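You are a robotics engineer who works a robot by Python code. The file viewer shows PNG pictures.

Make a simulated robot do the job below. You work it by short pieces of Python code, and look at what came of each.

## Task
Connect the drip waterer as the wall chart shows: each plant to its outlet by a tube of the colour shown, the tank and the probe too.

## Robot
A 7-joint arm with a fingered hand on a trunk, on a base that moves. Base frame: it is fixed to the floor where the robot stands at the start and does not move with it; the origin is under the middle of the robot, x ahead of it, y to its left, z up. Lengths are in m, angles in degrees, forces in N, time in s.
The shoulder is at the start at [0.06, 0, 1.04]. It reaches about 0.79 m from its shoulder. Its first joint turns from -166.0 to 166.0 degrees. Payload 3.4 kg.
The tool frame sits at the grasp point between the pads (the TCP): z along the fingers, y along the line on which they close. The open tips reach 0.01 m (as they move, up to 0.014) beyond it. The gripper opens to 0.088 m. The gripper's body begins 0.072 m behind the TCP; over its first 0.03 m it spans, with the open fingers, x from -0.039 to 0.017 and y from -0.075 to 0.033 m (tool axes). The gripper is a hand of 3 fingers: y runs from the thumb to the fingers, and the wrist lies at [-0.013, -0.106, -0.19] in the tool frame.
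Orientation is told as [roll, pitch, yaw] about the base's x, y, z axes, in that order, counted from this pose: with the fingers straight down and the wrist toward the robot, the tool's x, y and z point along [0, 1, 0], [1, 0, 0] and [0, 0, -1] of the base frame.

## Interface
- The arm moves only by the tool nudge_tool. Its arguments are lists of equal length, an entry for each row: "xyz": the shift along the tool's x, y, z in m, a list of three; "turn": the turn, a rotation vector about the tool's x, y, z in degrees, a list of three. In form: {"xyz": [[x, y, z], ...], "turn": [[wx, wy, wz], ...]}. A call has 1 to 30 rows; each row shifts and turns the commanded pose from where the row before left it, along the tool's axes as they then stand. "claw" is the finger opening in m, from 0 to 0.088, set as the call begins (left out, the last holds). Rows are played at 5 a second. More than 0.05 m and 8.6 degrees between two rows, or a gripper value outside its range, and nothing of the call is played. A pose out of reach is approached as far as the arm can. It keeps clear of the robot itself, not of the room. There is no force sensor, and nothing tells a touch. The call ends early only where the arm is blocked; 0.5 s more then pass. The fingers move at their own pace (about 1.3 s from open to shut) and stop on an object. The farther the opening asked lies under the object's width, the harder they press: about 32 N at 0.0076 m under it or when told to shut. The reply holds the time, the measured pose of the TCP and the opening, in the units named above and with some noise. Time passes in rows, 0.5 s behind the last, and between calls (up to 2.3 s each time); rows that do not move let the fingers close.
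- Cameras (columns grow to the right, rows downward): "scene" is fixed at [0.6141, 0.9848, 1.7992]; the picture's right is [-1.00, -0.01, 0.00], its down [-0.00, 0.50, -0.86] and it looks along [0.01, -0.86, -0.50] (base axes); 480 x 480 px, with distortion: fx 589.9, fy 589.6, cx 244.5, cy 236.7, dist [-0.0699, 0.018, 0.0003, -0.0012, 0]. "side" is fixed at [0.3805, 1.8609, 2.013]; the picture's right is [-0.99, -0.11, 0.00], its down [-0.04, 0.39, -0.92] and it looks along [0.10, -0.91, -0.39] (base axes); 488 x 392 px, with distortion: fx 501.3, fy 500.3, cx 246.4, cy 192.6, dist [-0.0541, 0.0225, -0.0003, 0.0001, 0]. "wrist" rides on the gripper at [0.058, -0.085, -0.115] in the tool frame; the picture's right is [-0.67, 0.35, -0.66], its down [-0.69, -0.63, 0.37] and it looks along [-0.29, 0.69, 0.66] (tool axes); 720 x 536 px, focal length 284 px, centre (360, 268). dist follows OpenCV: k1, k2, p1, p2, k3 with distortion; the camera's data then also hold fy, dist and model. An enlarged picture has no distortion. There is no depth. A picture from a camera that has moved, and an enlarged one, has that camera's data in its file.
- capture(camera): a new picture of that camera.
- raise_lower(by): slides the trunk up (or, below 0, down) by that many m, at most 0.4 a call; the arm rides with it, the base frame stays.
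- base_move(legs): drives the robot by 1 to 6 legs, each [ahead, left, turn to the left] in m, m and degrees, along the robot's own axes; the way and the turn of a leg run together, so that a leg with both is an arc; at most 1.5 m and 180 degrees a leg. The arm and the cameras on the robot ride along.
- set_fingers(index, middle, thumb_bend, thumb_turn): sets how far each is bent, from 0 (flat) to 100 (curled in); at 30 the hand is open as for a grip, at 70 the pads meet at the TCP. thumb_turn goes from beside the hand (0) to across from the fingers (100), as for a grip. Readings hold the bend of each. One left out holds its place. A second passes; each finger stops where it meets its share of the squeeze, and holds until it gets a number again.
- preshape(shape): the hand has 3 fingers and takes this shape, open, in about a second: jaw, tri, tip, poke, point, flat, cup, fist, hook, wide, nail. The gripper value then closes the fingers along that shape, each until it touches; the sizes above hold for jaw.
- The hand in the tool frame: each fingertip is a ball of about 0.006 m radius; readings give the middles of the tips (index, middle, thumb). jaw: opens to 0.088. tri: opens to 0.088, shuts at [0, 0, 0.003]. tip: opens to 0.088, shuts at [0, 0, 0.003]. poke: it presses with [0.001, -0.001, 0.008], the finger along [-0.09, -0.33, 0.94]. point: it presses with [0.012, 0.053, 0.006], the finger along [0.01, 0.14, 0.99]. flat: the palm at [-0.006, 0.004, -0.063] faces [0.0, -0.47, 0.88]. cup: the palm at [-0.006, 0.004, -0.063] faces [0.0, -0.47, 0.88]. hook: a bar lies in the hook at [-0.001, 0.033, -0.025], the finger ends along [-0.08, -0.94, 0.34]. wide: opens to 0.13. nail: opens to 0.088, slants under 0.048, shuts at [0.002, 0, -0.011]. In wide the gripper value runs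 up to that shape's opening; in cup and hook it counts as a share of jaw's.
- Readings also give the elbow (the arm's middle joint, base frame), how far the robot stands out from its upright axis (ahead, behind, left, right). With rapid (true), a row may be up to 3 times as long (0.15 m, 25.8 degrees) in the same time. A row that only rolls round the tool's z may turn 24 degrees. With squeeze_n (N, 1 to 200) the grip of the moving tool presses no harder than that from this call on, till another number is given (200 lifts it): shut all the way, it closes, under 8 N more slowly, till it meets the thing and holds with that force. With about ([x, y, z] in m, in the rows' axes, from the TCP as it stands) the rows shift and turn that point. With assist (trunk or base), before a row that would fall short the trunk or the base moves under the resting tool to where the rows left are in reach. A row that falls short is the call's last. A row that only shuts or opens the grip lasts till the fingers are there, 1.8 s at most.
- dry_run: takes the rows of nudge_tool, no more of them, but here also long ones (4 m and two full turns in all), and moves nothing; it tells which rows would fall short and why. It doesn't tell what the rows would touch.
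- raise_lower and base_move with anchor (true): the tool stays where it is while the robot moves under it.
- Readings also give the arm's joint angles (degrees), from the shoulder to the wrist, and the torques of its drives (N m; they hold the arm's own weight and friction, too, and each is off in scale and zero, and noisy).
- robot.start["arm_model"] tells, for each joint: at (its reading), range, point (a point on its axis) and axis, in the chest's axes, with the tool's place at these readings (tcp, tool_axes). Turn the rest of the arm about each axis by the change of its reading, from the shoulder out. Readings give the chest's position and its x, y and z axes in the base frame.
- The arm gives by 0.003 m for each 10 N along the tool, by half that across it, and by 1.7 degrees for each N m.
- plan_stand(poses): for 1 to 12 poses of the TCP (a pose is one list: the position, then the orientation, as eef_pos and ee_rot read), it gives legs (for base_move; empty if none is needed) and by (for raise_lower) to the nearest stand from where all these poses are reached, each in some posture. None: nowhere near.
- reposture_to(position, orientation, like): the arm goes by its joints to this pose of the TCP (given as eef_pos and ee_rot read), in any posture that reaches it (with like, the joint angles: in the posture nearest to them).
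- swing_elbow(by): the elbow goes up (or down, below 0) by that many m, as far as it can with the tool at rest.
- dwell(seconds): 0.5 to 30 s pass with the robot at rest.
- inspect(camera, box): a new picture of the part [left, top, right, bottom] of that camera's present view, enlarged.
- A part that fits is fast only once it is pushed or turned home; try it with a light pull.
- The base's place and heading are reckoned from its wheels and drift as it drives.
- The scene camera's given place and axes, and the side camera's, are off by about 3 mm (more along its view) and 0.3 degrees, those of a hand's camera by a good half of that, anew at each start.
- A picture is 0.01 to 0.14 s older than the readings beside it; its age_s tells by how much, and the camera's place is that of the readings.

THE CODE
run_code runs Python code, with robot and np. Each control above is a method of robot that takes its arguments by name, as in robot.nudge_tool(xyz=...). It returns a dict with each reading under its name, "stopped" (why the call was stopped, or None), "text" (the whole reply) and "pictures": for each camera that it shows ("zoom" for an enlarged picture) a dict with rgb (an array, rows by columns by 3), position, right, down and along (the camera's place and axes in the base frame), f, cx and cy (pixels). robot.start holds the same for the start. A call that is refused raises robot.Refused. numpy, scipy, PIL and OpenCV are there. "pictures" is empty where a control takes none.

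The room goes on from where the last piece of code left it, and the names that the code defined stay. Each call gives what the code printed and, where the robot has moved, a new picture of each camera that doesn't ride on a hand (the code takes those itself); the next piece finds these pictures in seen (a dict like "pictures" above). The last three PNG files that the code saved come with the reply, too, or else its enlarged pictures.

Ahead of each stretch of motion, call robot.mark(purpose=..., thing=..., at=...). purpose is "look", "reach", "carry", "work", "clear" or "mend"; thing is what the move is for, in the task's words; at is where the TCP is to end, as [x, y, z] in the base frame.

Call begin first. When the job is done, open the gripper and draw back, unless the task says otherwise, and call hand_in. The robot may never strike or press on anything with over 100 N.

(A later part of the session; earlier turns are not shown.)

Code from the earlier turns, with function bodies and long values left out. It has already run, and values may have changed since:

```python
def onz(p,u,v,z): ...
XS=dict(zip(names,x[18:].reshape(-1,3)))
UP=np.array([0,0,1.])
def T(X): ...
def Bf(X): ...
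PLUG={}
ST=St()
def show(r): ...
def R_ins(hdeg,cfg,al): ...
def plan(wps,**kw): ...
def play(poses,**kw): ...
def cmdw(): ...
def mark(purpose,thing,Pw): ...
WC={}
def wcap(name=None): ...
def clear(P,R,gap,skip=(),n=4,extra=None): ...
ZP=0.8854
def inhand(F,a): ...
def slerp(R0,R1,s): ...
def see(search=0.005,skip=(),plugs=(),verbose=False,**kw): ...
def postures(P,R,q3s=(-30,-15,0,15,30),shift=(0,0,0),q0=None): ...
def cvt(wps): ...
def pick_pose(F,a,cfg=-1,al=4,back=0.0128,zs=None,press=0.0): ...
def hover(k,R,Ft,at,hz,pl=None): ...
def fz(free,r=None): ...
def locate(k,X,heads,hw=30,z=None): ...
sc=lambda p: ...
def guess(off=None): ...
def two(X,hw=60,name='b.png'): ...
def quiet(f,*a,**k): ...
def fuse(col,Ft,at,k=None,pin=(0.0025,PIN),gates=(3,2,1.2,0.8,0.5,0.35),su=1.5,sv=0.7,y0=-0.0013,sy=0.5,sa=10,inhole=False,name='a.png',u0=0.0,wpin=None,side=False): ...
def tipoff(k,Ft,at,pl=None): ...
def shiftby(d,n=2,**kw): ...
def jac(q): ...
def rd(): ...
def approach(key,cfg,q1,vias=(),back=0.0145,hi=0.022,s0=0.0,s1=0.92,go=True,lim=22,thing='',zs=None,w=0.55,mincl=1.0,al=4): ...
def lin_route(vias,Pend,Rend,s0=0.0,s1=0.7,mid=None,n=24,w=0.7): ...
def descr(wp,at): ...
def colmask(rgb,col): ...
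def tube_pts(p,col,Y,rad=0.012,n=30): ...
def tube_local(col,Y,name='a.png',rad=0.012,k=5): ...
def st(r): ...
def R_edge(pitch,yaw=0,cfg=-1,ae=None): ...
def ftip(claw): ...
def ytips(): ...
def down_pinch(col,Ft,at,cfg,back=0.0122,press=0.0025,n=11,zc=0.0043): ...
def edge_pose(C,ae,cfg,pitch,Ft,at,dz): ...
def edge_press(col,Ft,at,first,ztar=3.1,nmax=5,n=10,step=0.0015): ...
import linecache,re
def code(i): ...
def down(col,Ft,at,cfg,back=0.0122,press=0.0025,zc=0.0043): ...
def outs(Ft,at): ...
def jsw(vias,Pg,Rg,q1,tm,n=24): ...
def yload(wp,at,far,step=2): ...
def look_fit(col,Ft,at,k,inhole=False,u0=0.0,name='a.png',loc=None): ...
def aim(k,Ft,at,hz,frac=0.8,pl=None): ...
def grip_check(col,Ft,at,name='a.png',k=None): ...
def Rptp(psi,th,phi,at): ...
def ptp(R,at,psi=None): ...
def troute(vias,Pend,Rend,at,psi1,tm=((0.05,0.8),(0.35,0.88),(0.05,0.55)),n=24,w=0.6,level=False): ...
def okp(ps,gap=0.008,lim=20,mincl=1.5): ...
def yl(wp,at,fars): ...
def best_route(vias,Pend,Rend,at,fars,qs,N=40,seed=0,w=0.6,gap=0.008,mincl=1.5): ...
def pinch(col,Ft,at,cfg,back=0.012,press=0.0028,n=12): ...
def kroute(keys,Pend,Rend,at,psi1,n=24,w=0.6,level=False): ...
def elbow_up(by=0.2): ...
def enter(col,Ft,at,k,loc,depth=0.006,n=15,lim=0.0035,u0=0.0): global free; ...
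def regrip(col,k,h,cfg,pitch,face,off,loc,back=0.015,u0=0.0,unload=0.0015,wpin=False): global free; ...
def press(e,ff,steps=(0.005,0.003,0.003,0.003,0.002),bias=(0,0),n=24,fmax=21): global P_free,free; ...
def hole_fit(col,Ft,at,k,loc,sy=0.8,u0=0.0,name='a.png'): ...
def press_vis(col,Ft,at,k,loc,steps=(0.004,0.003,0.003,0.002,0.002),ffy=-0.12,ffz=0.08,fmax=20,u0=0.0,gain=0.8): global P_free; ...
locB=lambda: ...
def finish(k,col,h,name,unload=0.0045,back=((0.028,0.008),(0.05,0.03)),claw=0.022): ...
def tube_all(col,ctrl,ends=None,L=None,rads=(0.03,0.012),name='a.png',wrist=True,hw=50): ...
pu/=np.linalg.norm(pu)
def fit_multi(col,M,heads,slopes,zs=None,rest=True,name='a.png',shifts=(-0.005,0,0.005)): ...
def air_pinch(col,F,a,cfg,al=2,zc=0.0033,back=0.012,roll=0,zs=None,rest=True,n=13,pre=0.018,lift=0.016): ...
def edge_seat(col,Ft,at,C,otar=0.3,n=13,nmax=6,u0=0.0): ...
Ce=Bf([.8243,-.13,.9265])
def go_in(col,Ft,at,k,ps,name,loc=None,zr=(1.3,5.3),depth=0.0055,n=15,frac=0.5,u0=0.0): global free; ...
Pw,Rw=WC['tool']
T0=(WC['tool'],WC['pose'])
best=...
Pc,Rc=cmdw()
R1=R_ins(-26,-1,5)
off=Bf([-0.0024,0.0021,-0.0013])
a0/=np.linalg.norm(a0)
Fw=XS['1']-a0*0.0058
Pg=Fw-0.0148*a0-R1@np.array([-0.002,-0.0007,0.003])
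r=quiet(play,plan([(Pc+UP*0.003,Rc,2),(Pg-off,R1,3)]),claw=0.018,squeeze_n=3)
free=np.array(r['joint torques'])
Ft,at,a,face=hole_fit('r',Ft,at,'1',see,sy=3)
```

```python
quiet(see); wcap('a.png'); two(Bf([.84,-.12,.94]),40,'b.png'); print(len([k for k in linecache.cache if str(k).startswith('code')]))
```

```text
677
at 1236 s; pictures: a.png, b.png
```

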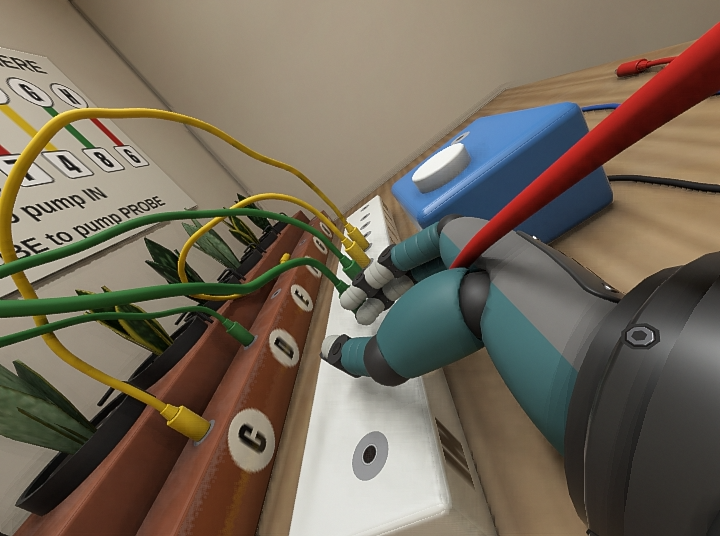

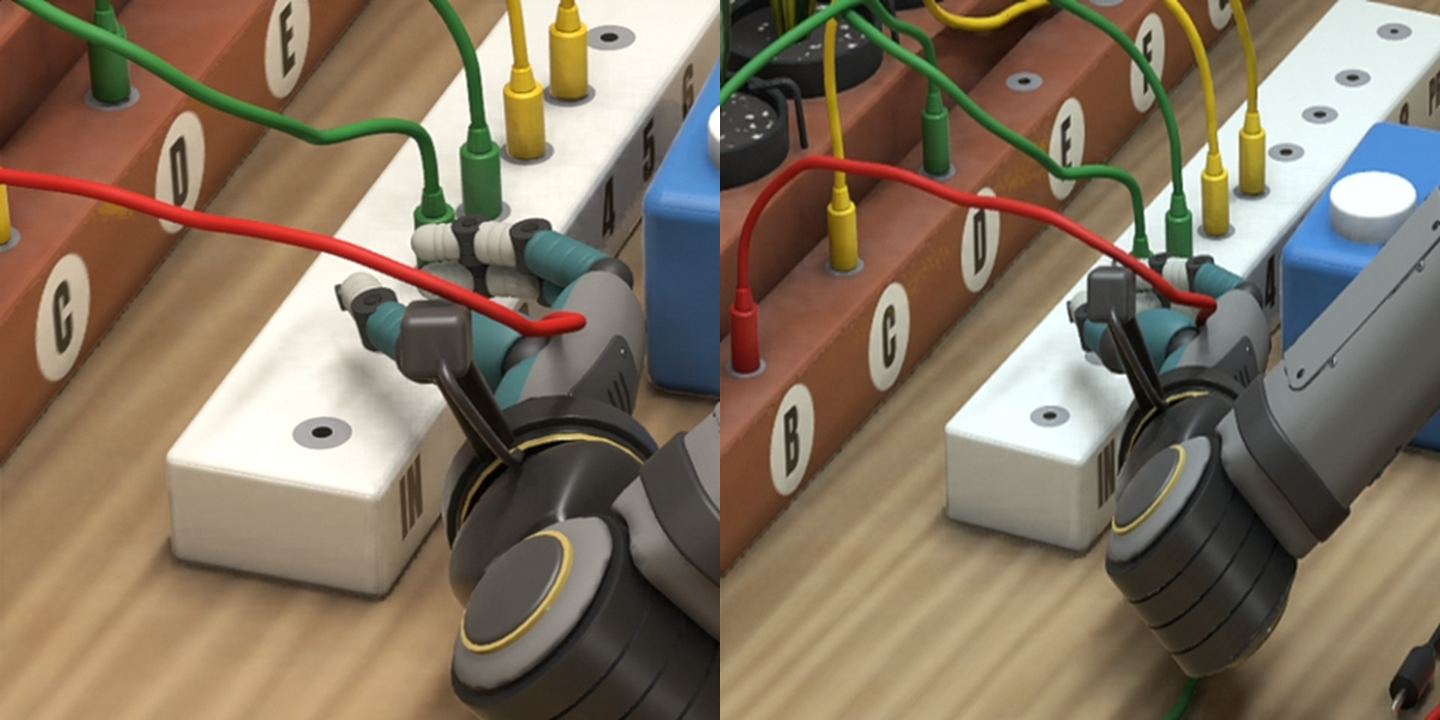

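```python
quiet(guess); Pw,Rw=WC['tool']; R1=R_ins(-20,-1,14); R2=R_ins(-15,-1,22); mark('mend','red tube for outlet 1',Bf([.80,.07,.965]))
ps=plan(cvt([(Pw+UP*0.012,Rw,3),(Bf([.825,-.125,.965]),R1,3),(Bf([.80,-.03,.968]),R2,4),(Bf([.795,.07,.965]),R2,4)]))
if okp(ps,0.004):
    r=quiet(play,ps,claw=0.0,squeeze_n=8); quiet(guess); two(Bf([.85,0,.94]),48,'b.png'); wcap('a.png')
```

```text
qcost (np.float64(4.032265754247977), np.float64(140.22797565324439), np.float64(89.32248605348013), 2.008799408477376e-05, [12, 58, 58, 96, 64, -104, 25])
sim (16, [('mid-pump', 9.2), ('mid-plug2', 9.9), ('mtip-pump', 10.3), ('mid-tube2', 12.7), ('index-plug2', 13.5)], [12, 58, 58, 96, 64, -104, 25], 0.0)
tubes {'g3': ('mid', 51.8), 'y2': ('mid', 89.8), 'y1': ('index', 114.7), 'g1': ('mid', 16.6)}
at 1243 s; pictures: scene, side, b.png, a.png
```

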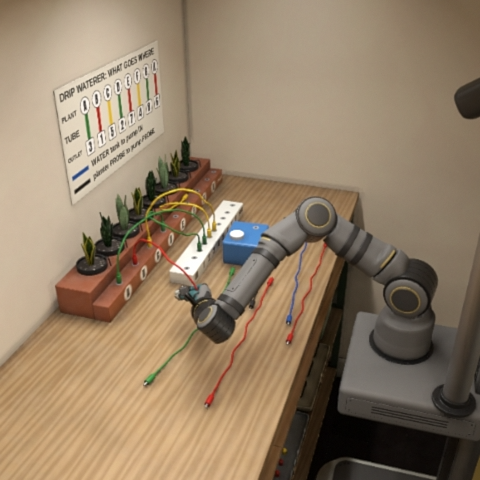

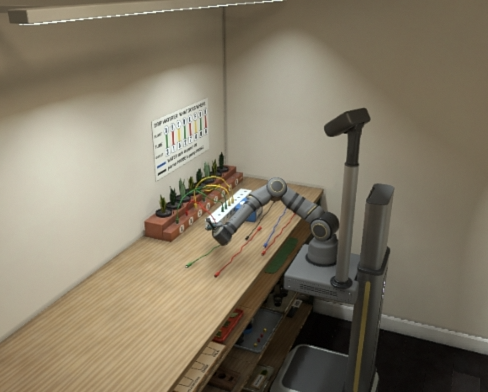

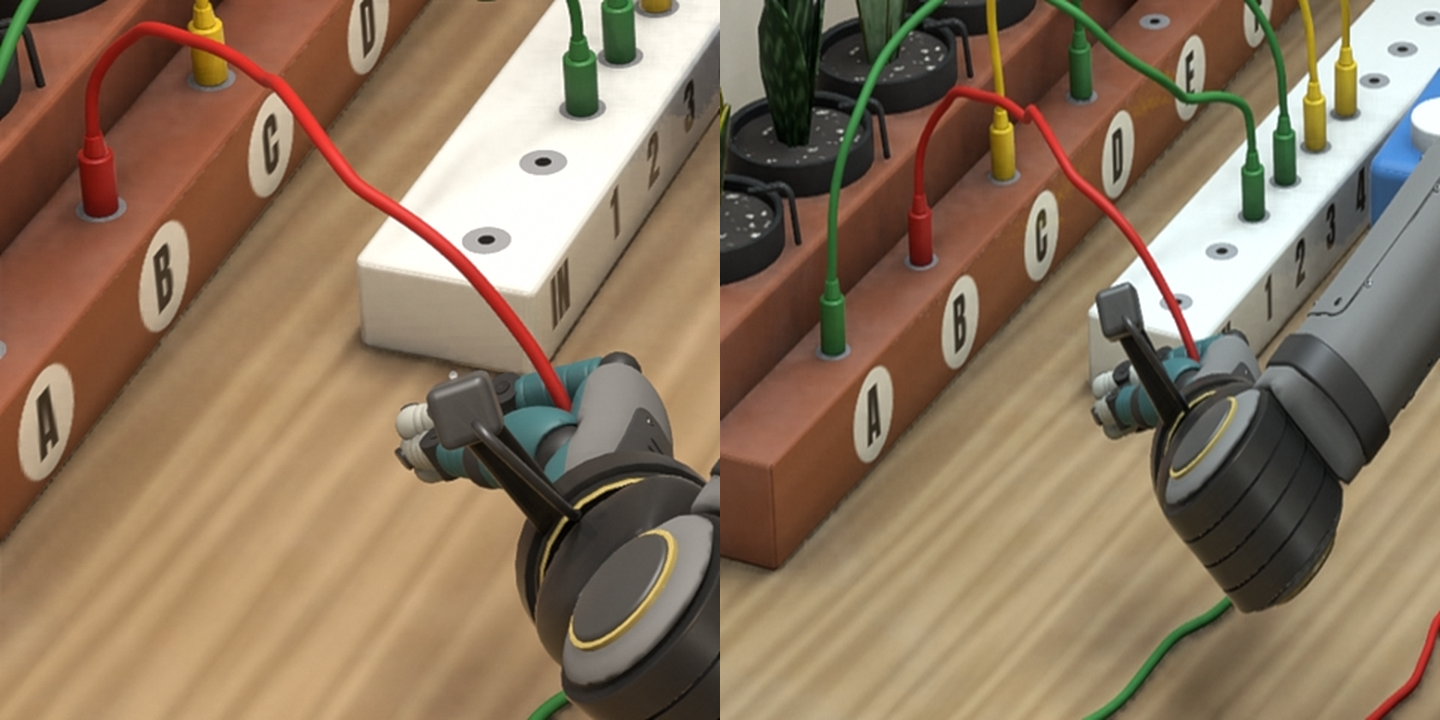

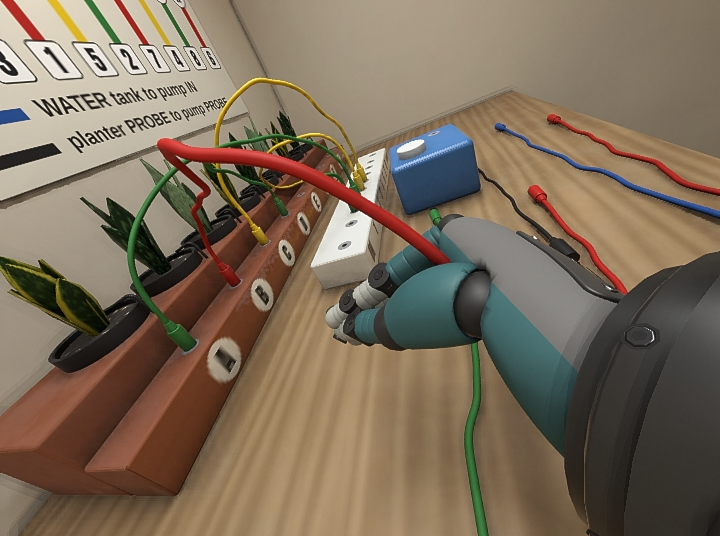

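```python
Pw,Rw=WC['tool']; R3=R_ins(-15,-1,40); R4=R_ins(-15,-1,62)
r=quiet(play,plan(cvt([(Bf([.85,.075,.935]),R3,4)]))); quiet(guess)
r=quiet(play,plan(cvt([(Bf([.85,.075,.935]),R3,2),(Bf([.80,.09,.945]),slerp(R3,R4,0.6),3),(Bf([.755,.105,.975]),R4,3)])),claw=0.055,squeeze_n=20); quiet(guess); two(Bf([.85,0.03,.93]),48,'b.png'); wcap('a.png'); show(r)
```

```text
t 1250.4 stopped None TCP(dtz) [0.7573 0.1047 0.9766] off cmd mm [1.3 2.2 0.6] deg [ 0.3  0.1 -0.1] gap 0.0576
  q [6.2, 49.6, 57.4, 78.5, 102.2, -101.9, -11.9] tq [0.18, -9.89, 3.44, -5.32, -0.36, -0.4, -0.01] elbow [0.4803 0.0039 1.2011] tips [[0.0049, 0.0343, 0.0038], [-0.0088, 0.0341, 0.0035], [-0.0001, -0.0342, 0.003]] [45.0, 45.0, 44.0, 99.0]
at 1250 s; pictures: scene, side, b.png, a.png
```

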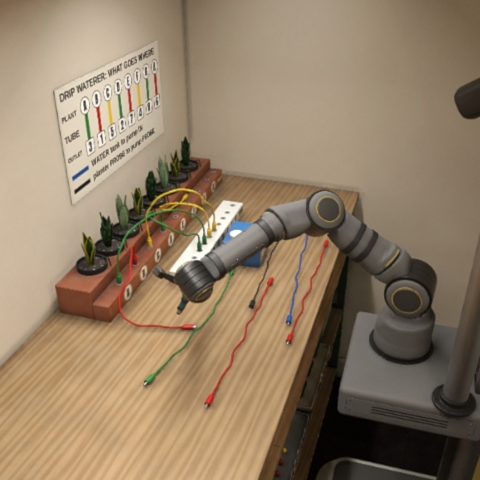

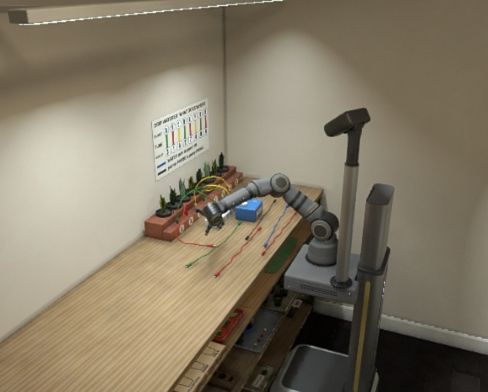

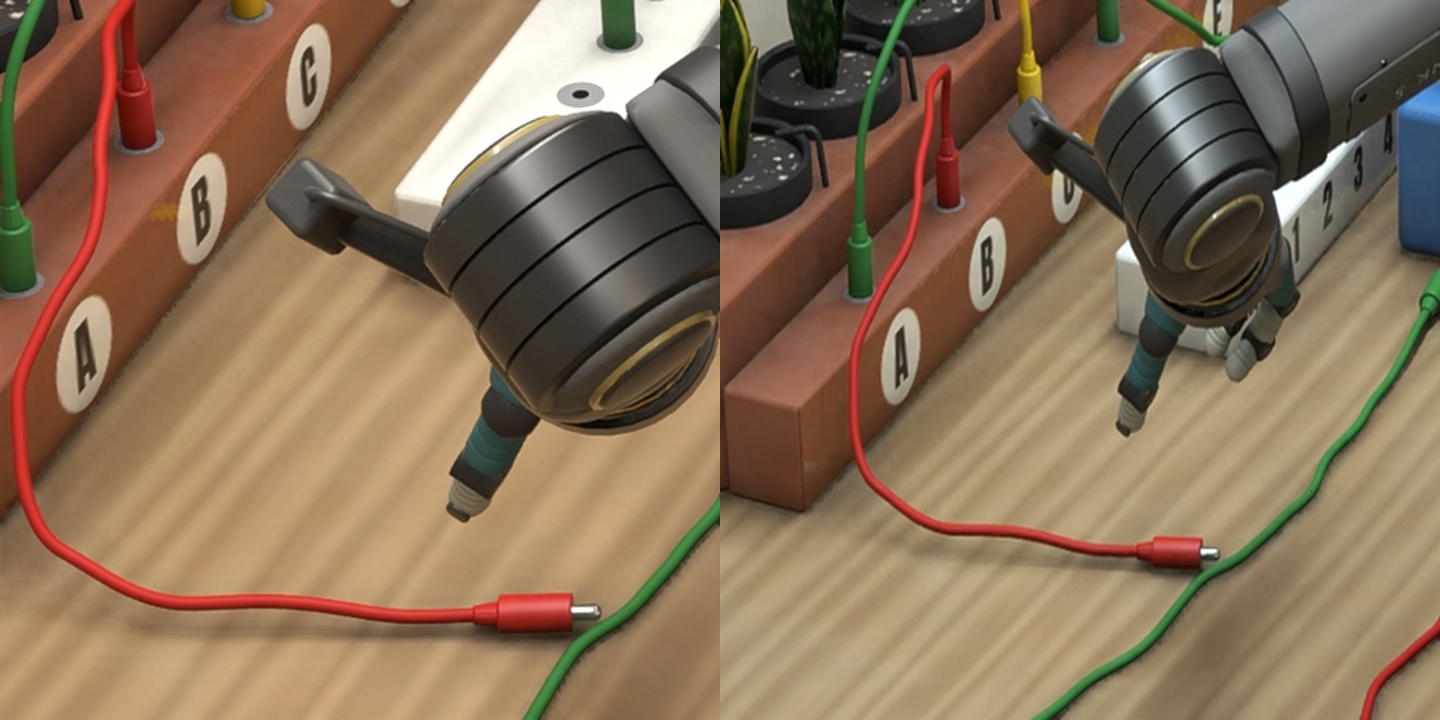

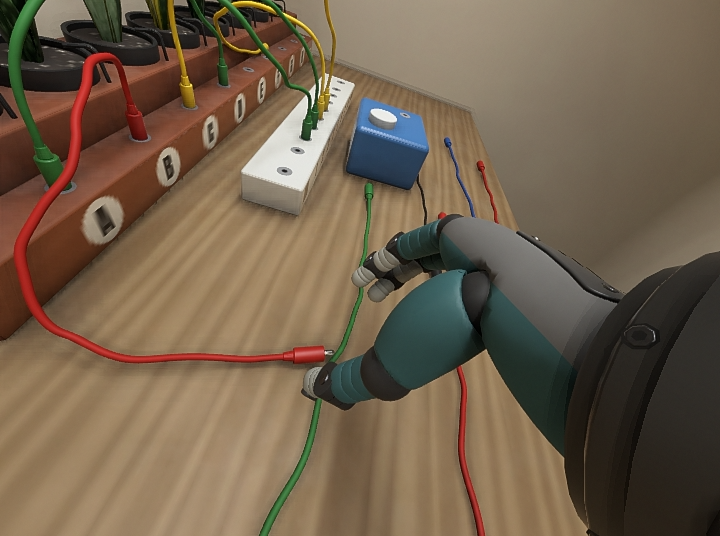

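```python
sp_=sc(robot.capture(camera='scene')['pictures']['scene']); im=locate('r1a',onz(sp_,187,327,ZP),[-175,-160,-145],hw=10)
F,a=PLUG['r1a']; Pk,Rk=pick_pose(F,a,cfg=-1,al=2,back=0.0125); qs=postures(Pk+UP*0.022,Rk,q3s=(30,0),q0=ST.last['joint angles']); print([np.round(q) for q in qs]); q1=[q for q in qs if abs(q[4])<130][0]
r=approach('r1a',-1,q1,back=0.0125,al=2,thing='red plug for outlet 1')
if r and WC['ne'][0]>60:
    Ft,at=inhand(*PLUG['r1a']); Ft,at,z,al_=pinch('r',Ft,at,-1,back=0.0122)
    if WC['ne'][0]>40:
        Pe,Re=edge_pose(Ce,pu,-1,75,Ft,at,0.005); Pw,Rw=WC['tool']
        ps=plan(cvt([(Pw+Bf([.005,-.04,.02]),slerp(Rw,Re,0.3),4),(Bf([.81,-.04,.95]),slerp(Rw,Re,0.8),5),(Pe+UP*0.008,Re,3),(Pe,Re,1.5)]))
        if okp(ps): mark('carry','red plug for outlet 1',Pe); r=quiet(play,ps); Ft,at=edge_seat('r',Ft,at,Ce,otar=-1.2,n=15,zlim=2.5)
```

```text
r1a [0.757  0.0822 0.8854] yaw -161.2 pitch -0.1 [162] 17.1
[array([ -3.,  47.,  30.,  73., 122., -81., -65.]), array([-22.,  43.,   0.,  73., 142., -72., -73.]), array([-22.,  43.,   0.,  73., -38.,  72., 107.]), array([ -3.,  46.,  30.,  73., -58.,  81., 115.])]
qcost (np.float64(3.553318866763062), np.float64(83.45576933454761), np.float64(93.8113622376891), 8.423849441752254e-05, [12, 58, 59, 73, 100, -94, -60])
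sim (17, [('mtip-table', 24.7), ('mid-table', 30.1), ('palm-table', 93.8), ('flange-table', 123.2), ('mid-pump', 125.1)], [12, 58, 59, 73, 100, -94, -60], 0.0001)
tubes {'g3': ('index', 183.5), 'y2': ('mid', 321.6), 'y1': ('index', 267.7), 'g1': ('mid', 245.3)}
t 1254.2 stopped None TCP(dtz) [0.7732 0.0877 0.9136] off cmd mm [1.3 3.3 0.6] deg [-0.  -0.2  0. ] gap 0.0223
  q [11.2, 57.6, 57.9, 72.9, 101.0, -93.6, -60.3] tq [0.25, -10.24, 3.62, -4.2, -0.37, -0.06, 0.13] elbow [ 0.5008 -0.0207  1.1671] tips [[0.0045, 0.0162, 0.0035], [-0.0088, 0.0185, 0.0032], [0.0004, -0.0185, 0.0024]] [60.0, 59.0, 60.0, 100.0]
[0.7569 0.0842 0.8868] head -163.9 slope -1.5 [97, 152] 28.2 [0.11 0.14 0.14 1.   0.3 ]
[-13.3  -1.7  25.6] [-0.999 -0.047  0.007]
down [0.7716 0.0884 0.8904] [-0.3  3.4  1.5] None
  t 1259.6 z 5.85 al 0.3 ay -0.0 face x -13.9 out [2.1 2.9 3.4] n [55] gap 0.0065
qcost (np.float64(14.784588963927519), np.float64(327.3804005324416), np.float64(20.149541262450608), 9.233731126503029e-05, [68, 52, 67, 98, 92, -20, -136])
sim (15, [('ttip-pump', 6.3), ('mtip-pump', 11.4), ('itip-pump', 11.7), ('thumb-pump', 14.8), ('mtip-table', 21.0)], [68, 52, 67, 98, 92, -20, -136], 0.0001)
tubes {'g3': ('mid', 72.8), 'y2': ('palm', 118.1), 'y1': ('palm', 92.5), 'g1': ('mid', 44.7)}
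  t 1263.1 z 5.89 al 2.5 ay 0.0 face x -14.4 out [2.2 3.  3.4] n [46] gap 0.0071
  to edge [ 2.2  0.1 -6.6] [47, 40]
  t 1265.7 z 5.26 al 1.4 ay 0.02 face x -14.4 out [0.7 1.1 3.2] n [68] gap 0.0077
  t 1266.7 z 4.54 al 1.5 ay 0.02 face x -14.6 out [0.  0.4 1.8] n [74] gap 0.0069
  t 1267.4 z 2.88 al 1.5 ay 0.02 face x -14.6 out [-1.7  0.8  0.2] n [76] gap 0.0068
  t 1268.1 z 2.47 al 1.6 ay 0.02 face x -14.7 out [-2.1  0.4 -0.3] n [77] gap 0.0069
  pressed 0.0078 [ 0.8258 -0.1286  0.9262]
  t 1270.1 z 1.97 al 4.2 ay 0.01 face x -14.3 out [-2.  -0.4 -0.6] n [71] gap 0.0063
  mean out -0.89
at 1270 s; pictures: scene, side, c.png, b.png, a.png
```

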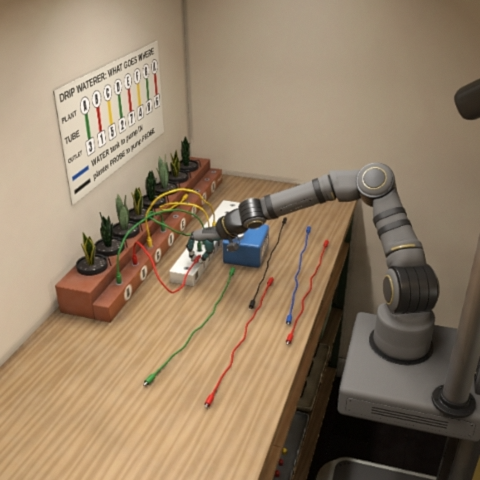

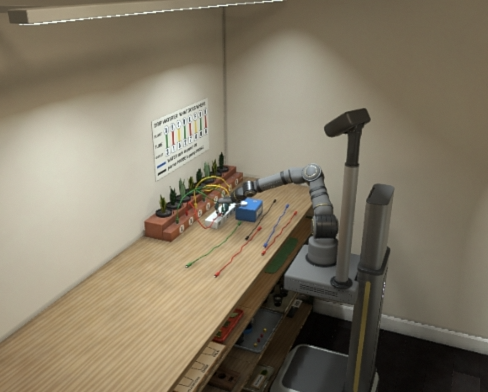

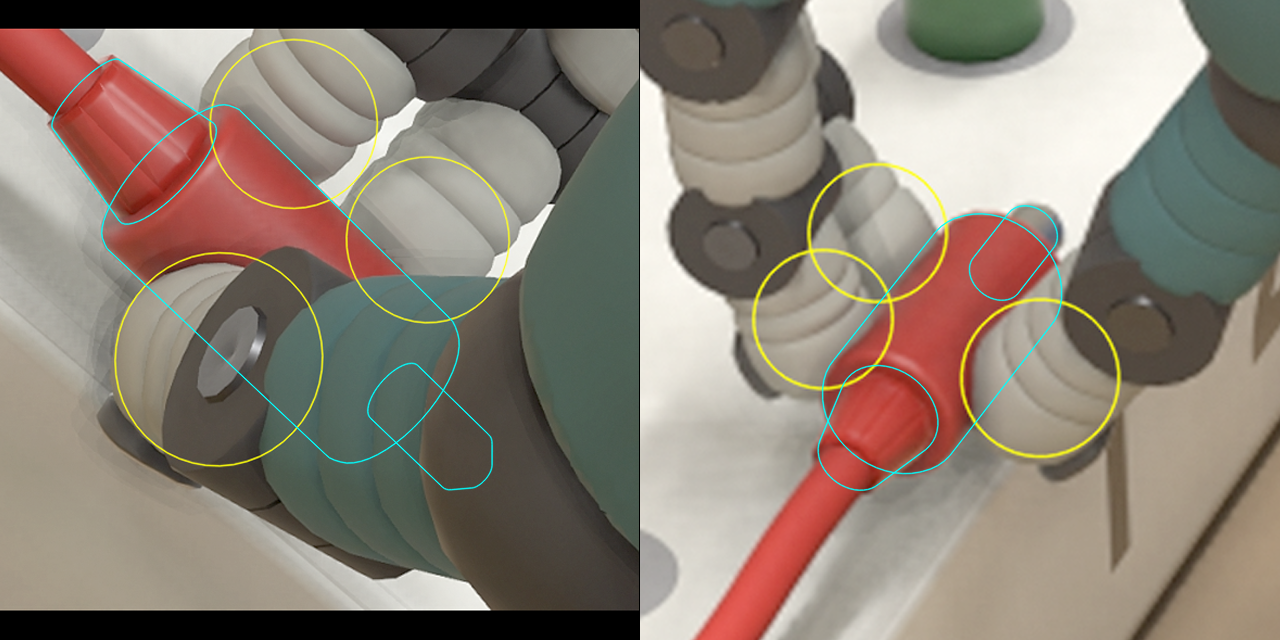

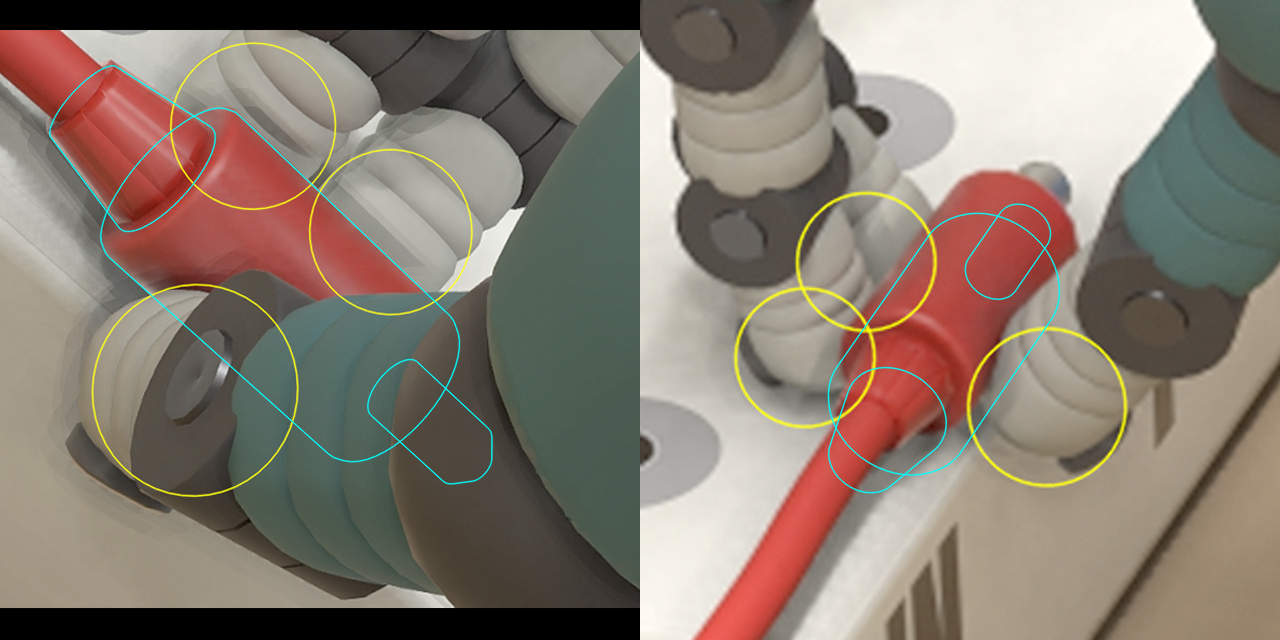

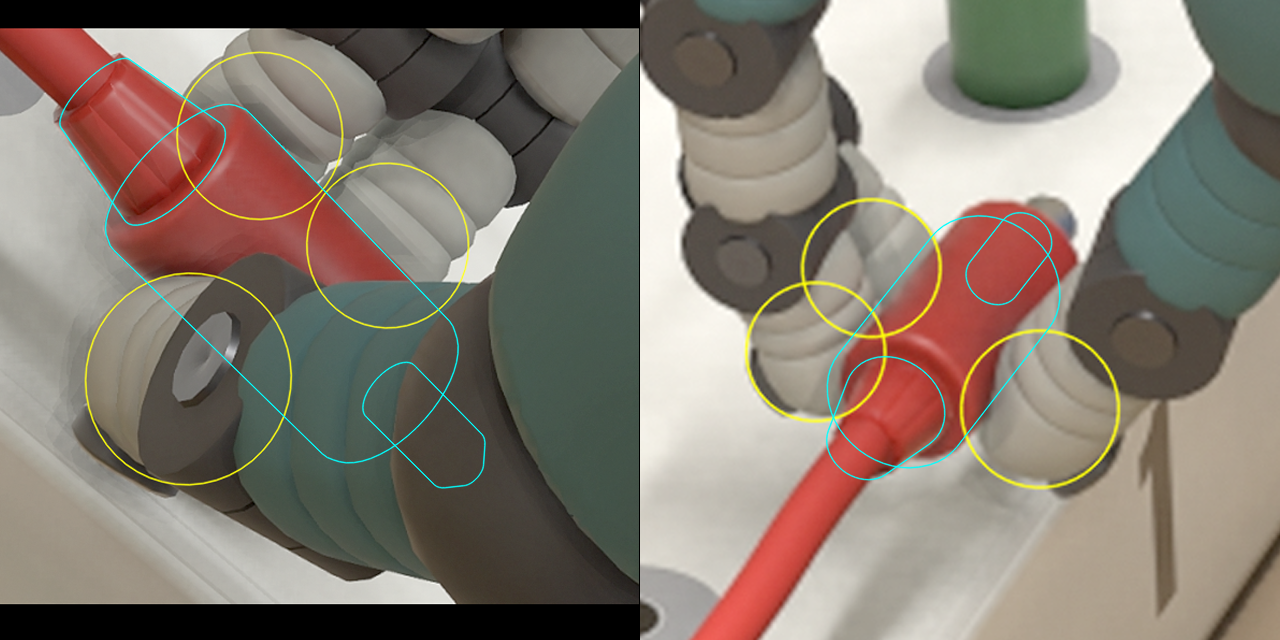

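```python
def go_in(col,Ft,at,k,ps,name,loc=None,zr=(0.8,5.3),frac=0.85,u0=0.0,steps=(0.0025,0.002,0.0015,0.0015),fstop=10.5):
    global free
    loc=loc or see
    if ps:
        mark('carry',name,XS[k]+UP*0.03); r=quiet(play,ps)
        if r['stopped']: print('STOPPED',r['stopped']); return Ft,at,False
    Ft,at,e=look_fit(col,Ft,at,k,loc=loc,u0=u0); z=(Ft-0.012*at)[2]*1000
    if not(zr[0]<z<zr[1] and WC['ne'][0]>42 and np.linalg.norm(e[:2])<0.008): print('HALT'); return Ft,at,False
    mark('work',name,XS[k]+UP*0.018); P2,R2=aim(k,Ft,at,0.002,frac); cl=clear(P2+(WC['tool'][0]-cmdw()[0])-UP*0.006,R2,0.008,n=1)
    if cl[0][1]<-0.5: P2,R2=aim(k,Ft,at,0.002,0.3); print('  less upright',cl)
    r=quiet(play,plan([(P2,R2,2)])); free=np.array(r['joint torques'])
    Ft,at,e=look_fit(col,Ft,at,k,loc=loc,u0=u0); z=(Ft-0.012*at)[2]*1000
    if not(zr[0]-0.4<z<zr[1]+0.4 and WC['ne'][0]>42 and np.linalg.norm(e[:2])<0.0028): print('HALT'); return Ft,at,False
    Pc,Rc=cmdw(); r=quiet(play,plan([(Pc-e+UP*0.0006,Rc,1.5),(Pc-e-UP*0.0022,Rc,1.5)])); print('  mouth',rd(),fz(free)); x0=Ft[0]
    return push_in(col,Ft,at,k,loc,steps,u0,fstop)
def push_in(col,Ft,at,k,loc,steps,u0=0.0,fstop=10.5):
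    x0=Ft[0]; Ft,at,a,face=hole_fit(col,Ft,at,k,loc,u0=u0)
    for s in steps:
        Pc,Rc=cmdw(); l=np.array([a[0],a[1],0])*0.02*0.6; l*=min(1,0.001/max(np.linalg.norm(l),1e-9)); z0=rd()[2]
        r=shiftby(l-UP*s,1.5); f=fz(free); print('  in',round((rd()[2]-z0)*1000,1),rd(),f,np.array(r['fingertips'])[:,0]*1000)
        Ft,at,a,face=hole_fit(col,Ft,at,k,loc,u0=u0); z=(Ft-0.012*at)[2]*1000
        if face<0.006 or f[2]>fstop or abs(Ft[0]-x0)>0.0028 or WC['ne'][0]<35 or not -0.5<z<6.3: break
    return Ft,at,face<0.0062 and WC['ne'][0]>=35
Rend=R_ins(-18,-1,5); Pend=hover('1',Rend,Ft,at,0.005); qs=[q for q in postures(Pend,Rend,q3s=(30,55)) if 0<q[4]<100]; print([np.round(q) for q in qs],ST.last['joint angles'])
vias=[(0.25,Bf([.815,-.115,.972])),(0.55,Bf([.815,-.125,.982])),(0.86,Bf([.838,-.155,.962]))]
ps=best_route(vias,Pend,Rend,at,[Bf([.84,.05,ZP]),Bf([.88,.03,ZP]),Bf([.91,0.0,ZP])],qs,N=24)
if ps:
    Ft,at,z,al_=grip_check('r',Ft,at); Ft,at,ok=go_in('r',Ft,at,'1',ps,'red plug into outlet 1'); two(XS['1']+UP*0.015,12,'b.png')
```

```text
[array([ 42.,  69.,  55.,  96.,  28., -92.,  32.]), array([ 24.,  54.,  30.,  96.,  47., -81.,  46.])] [67.5, 51.7, 68.0, 97.5, 92.8, -21.1, -136.4]
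cost 0.74 rot 178 [[0.37, 0.89], [0.03, 0.85], [0.39, 0.89]] [ 24.  54.  30.  96.  47. -81.  46.] 8.1 s
plug [(-89, -5), (-89, -13), (-91, -19), (-93, -24), (-101, -26), (-122, -14), (-138, 3), (-148, 24), (-155, 48), (-162, 74), (100, 88), (-178, 89)]
out [0.19 0.13 0.08 0.04 0.01 0.08 0.14 0.18 0.18 0.12 0.06 0.06]
qcost (np.float64(9.522794091578817), np.float64(409.54881442238445), np.float64(21.1), 4.4769483106560945e-05, [38, 64, 48, 96, 33, -89, 36])
sim (28, [('mid-plug2', 5.1), ('mid-tube2', 7.9), ('index-plug2', 9.7), ('index-tube2', 11.9), ('ttip-pump', 14.9)], [38, 64, 48, 96, 33, -89, 36], 0.0)
tubes {'g3': ('mid', 48.3), 'y2': ('mid', 85.1), 'y1': ('mid', 91.4), 'g1': ('mid', 13.3)}
  t 1270.1 z 1.9 al 4.4 ay 0.01 face x -14.2 out [-2.1 -0.5 -0.7] n [67] gap 0.0063
  tip [-1.98 -1.47  4.82] tilt [ 0.8 -3. ] Mt [-2.5 -0.   1.3] al 6.4 [60, 62] 7.3 t-c [-2.7  2.3 -1.1] gap 0.0053
  tip [-0.03 -0.92  1.44] tilt [ 0.5 -1.8] Mt [-2.6  0.1  1.4] al 7.3 [64, 58] 7.2 t-c [-2.9  2.  -1.5] gap 0.0053
  mouth [ 0.8485 -0.1628  0.9443] [ 1.3 -1.  -0.4]
   face 6.8 tilt [-0.6  0.5] Mt [-3.   0.   1.3] al 5.5 [57, 56] 7.2
  in -0.3 [ 0.8464 -0.1624  0.944 ] [ 0.3 -1.3  3.2] [ 4.1 -9.2  0.8]
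   face 7.1 tilt [ 0.2 -0.7] Mt [-2.4  0.5  1.8] al 6.4 [64, 61] 7.5
  in -0.9 [ 0.8467 -0.163   0.9431] [-1.4 -1.2  6.3] [ 4.1 -7.8  0.8]
   face 7.2 tilt [ 0.7 -0.2] Mt [-1.8  0.6  1.9] al 6.6 [63, 60] 7.7
  in -0.7 [ 0.8483 -0.163   0.9424] [-1.7 -1.9  9. ] [ 4.9 -8.3  2.1]
   face 2.7 tilt [-1.1 -4. ] Mt [-1.6  0.   1.8] al 6.2 [0, 0] 0.2
at 1285 s; pictures: scene, side, a.png, b.png
```

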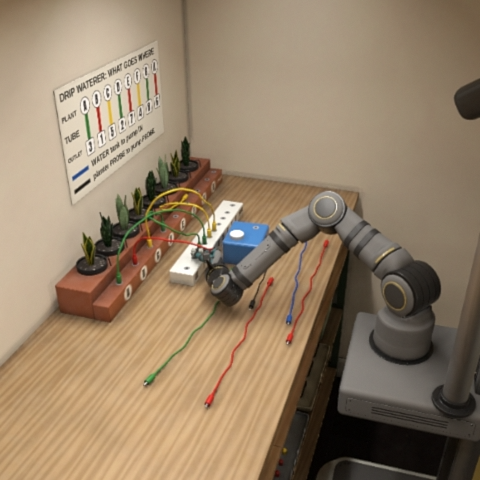

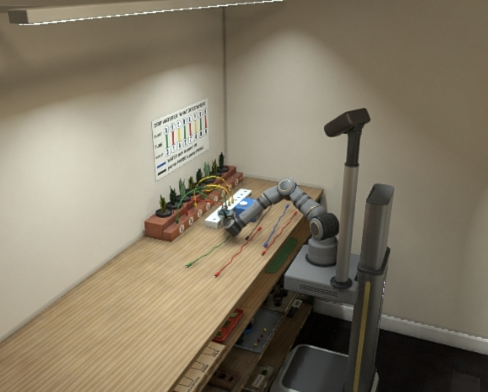

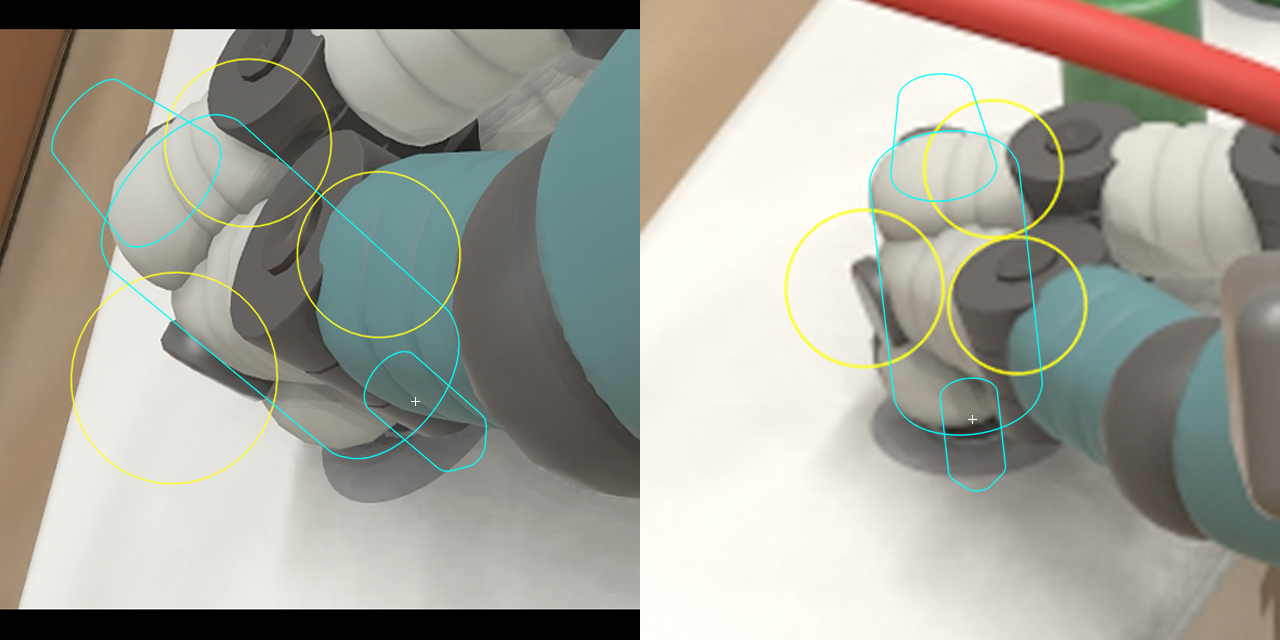

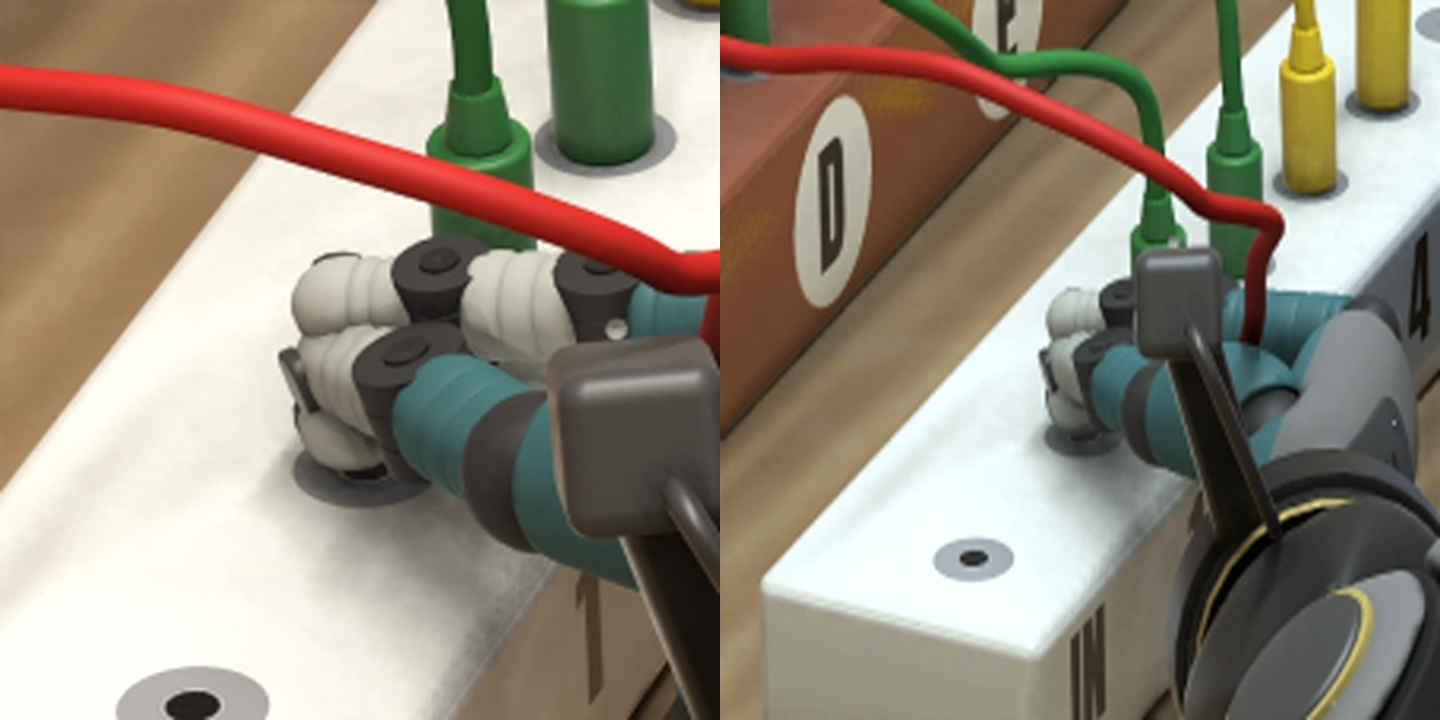

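```python
quiet(guess); Pw,Rw=WC['tool']; mark('mend','red tube for outlet 1',Bf([.85,.075,.935]))
R1=R_ins(-18,-1,14); R2=R_ins(-15,-1,25); R3=R_ins(-15,-1,40); R4=R_ins(-20,-1,70)
ps=plan(cvt([(Pw+UP*0.016,Rw,3),(Bf([.825,-.125,.965]),R1,3),(Bf([.805,-.03,.965]),R2,4),(Bf([.835,.045,.95]),slerp(R2,R3,0.6),3),(Bf([.855,.07,.935]),R3,3)]))
if okp(ps,0.004,mincl=0.5):
    r=quiet(play,ps,claw=0.0,squeeze_n=8); quiet(guess)
    r=quiet(play,plan(cvt([(Bf([.855,.07,.935]),R3,2),(Bf([.805,.085,.945]),slerp(R3,R4,0.5),3),(Bf([.76,.10,.975]),R4,3)])),claw=0.055,squeeze_n=20); quiet(guess); two(Bf([.85,0.03,.93]),48,'b.png'); wcap('a.png')
```

```text
qcost (np.float64(6.998178586577154), np.float64(197.3513407658458), np.float64(87.30935409394988), 4.1500806757469476e-05, [8, 70, 62, 69, 66, -99, -2])
sim (18, [('mid-pump', 2.6), ('mtip-pump', 4.2), ('mid-plug2', 7.0), ('mid-tube2', 9.5), ('index-plug2', 10.6)], [8, 70, 62, 69, 66, -99, -2], 0.0)
tubes {'g3': ('mid', 50.3), 'y2': ('mid', 86.4), 'y1': ('index', 114.6), 'g1': ('mid', 14.7)}
at 1298 s; pictures: scene, side, b.png, a.png
```

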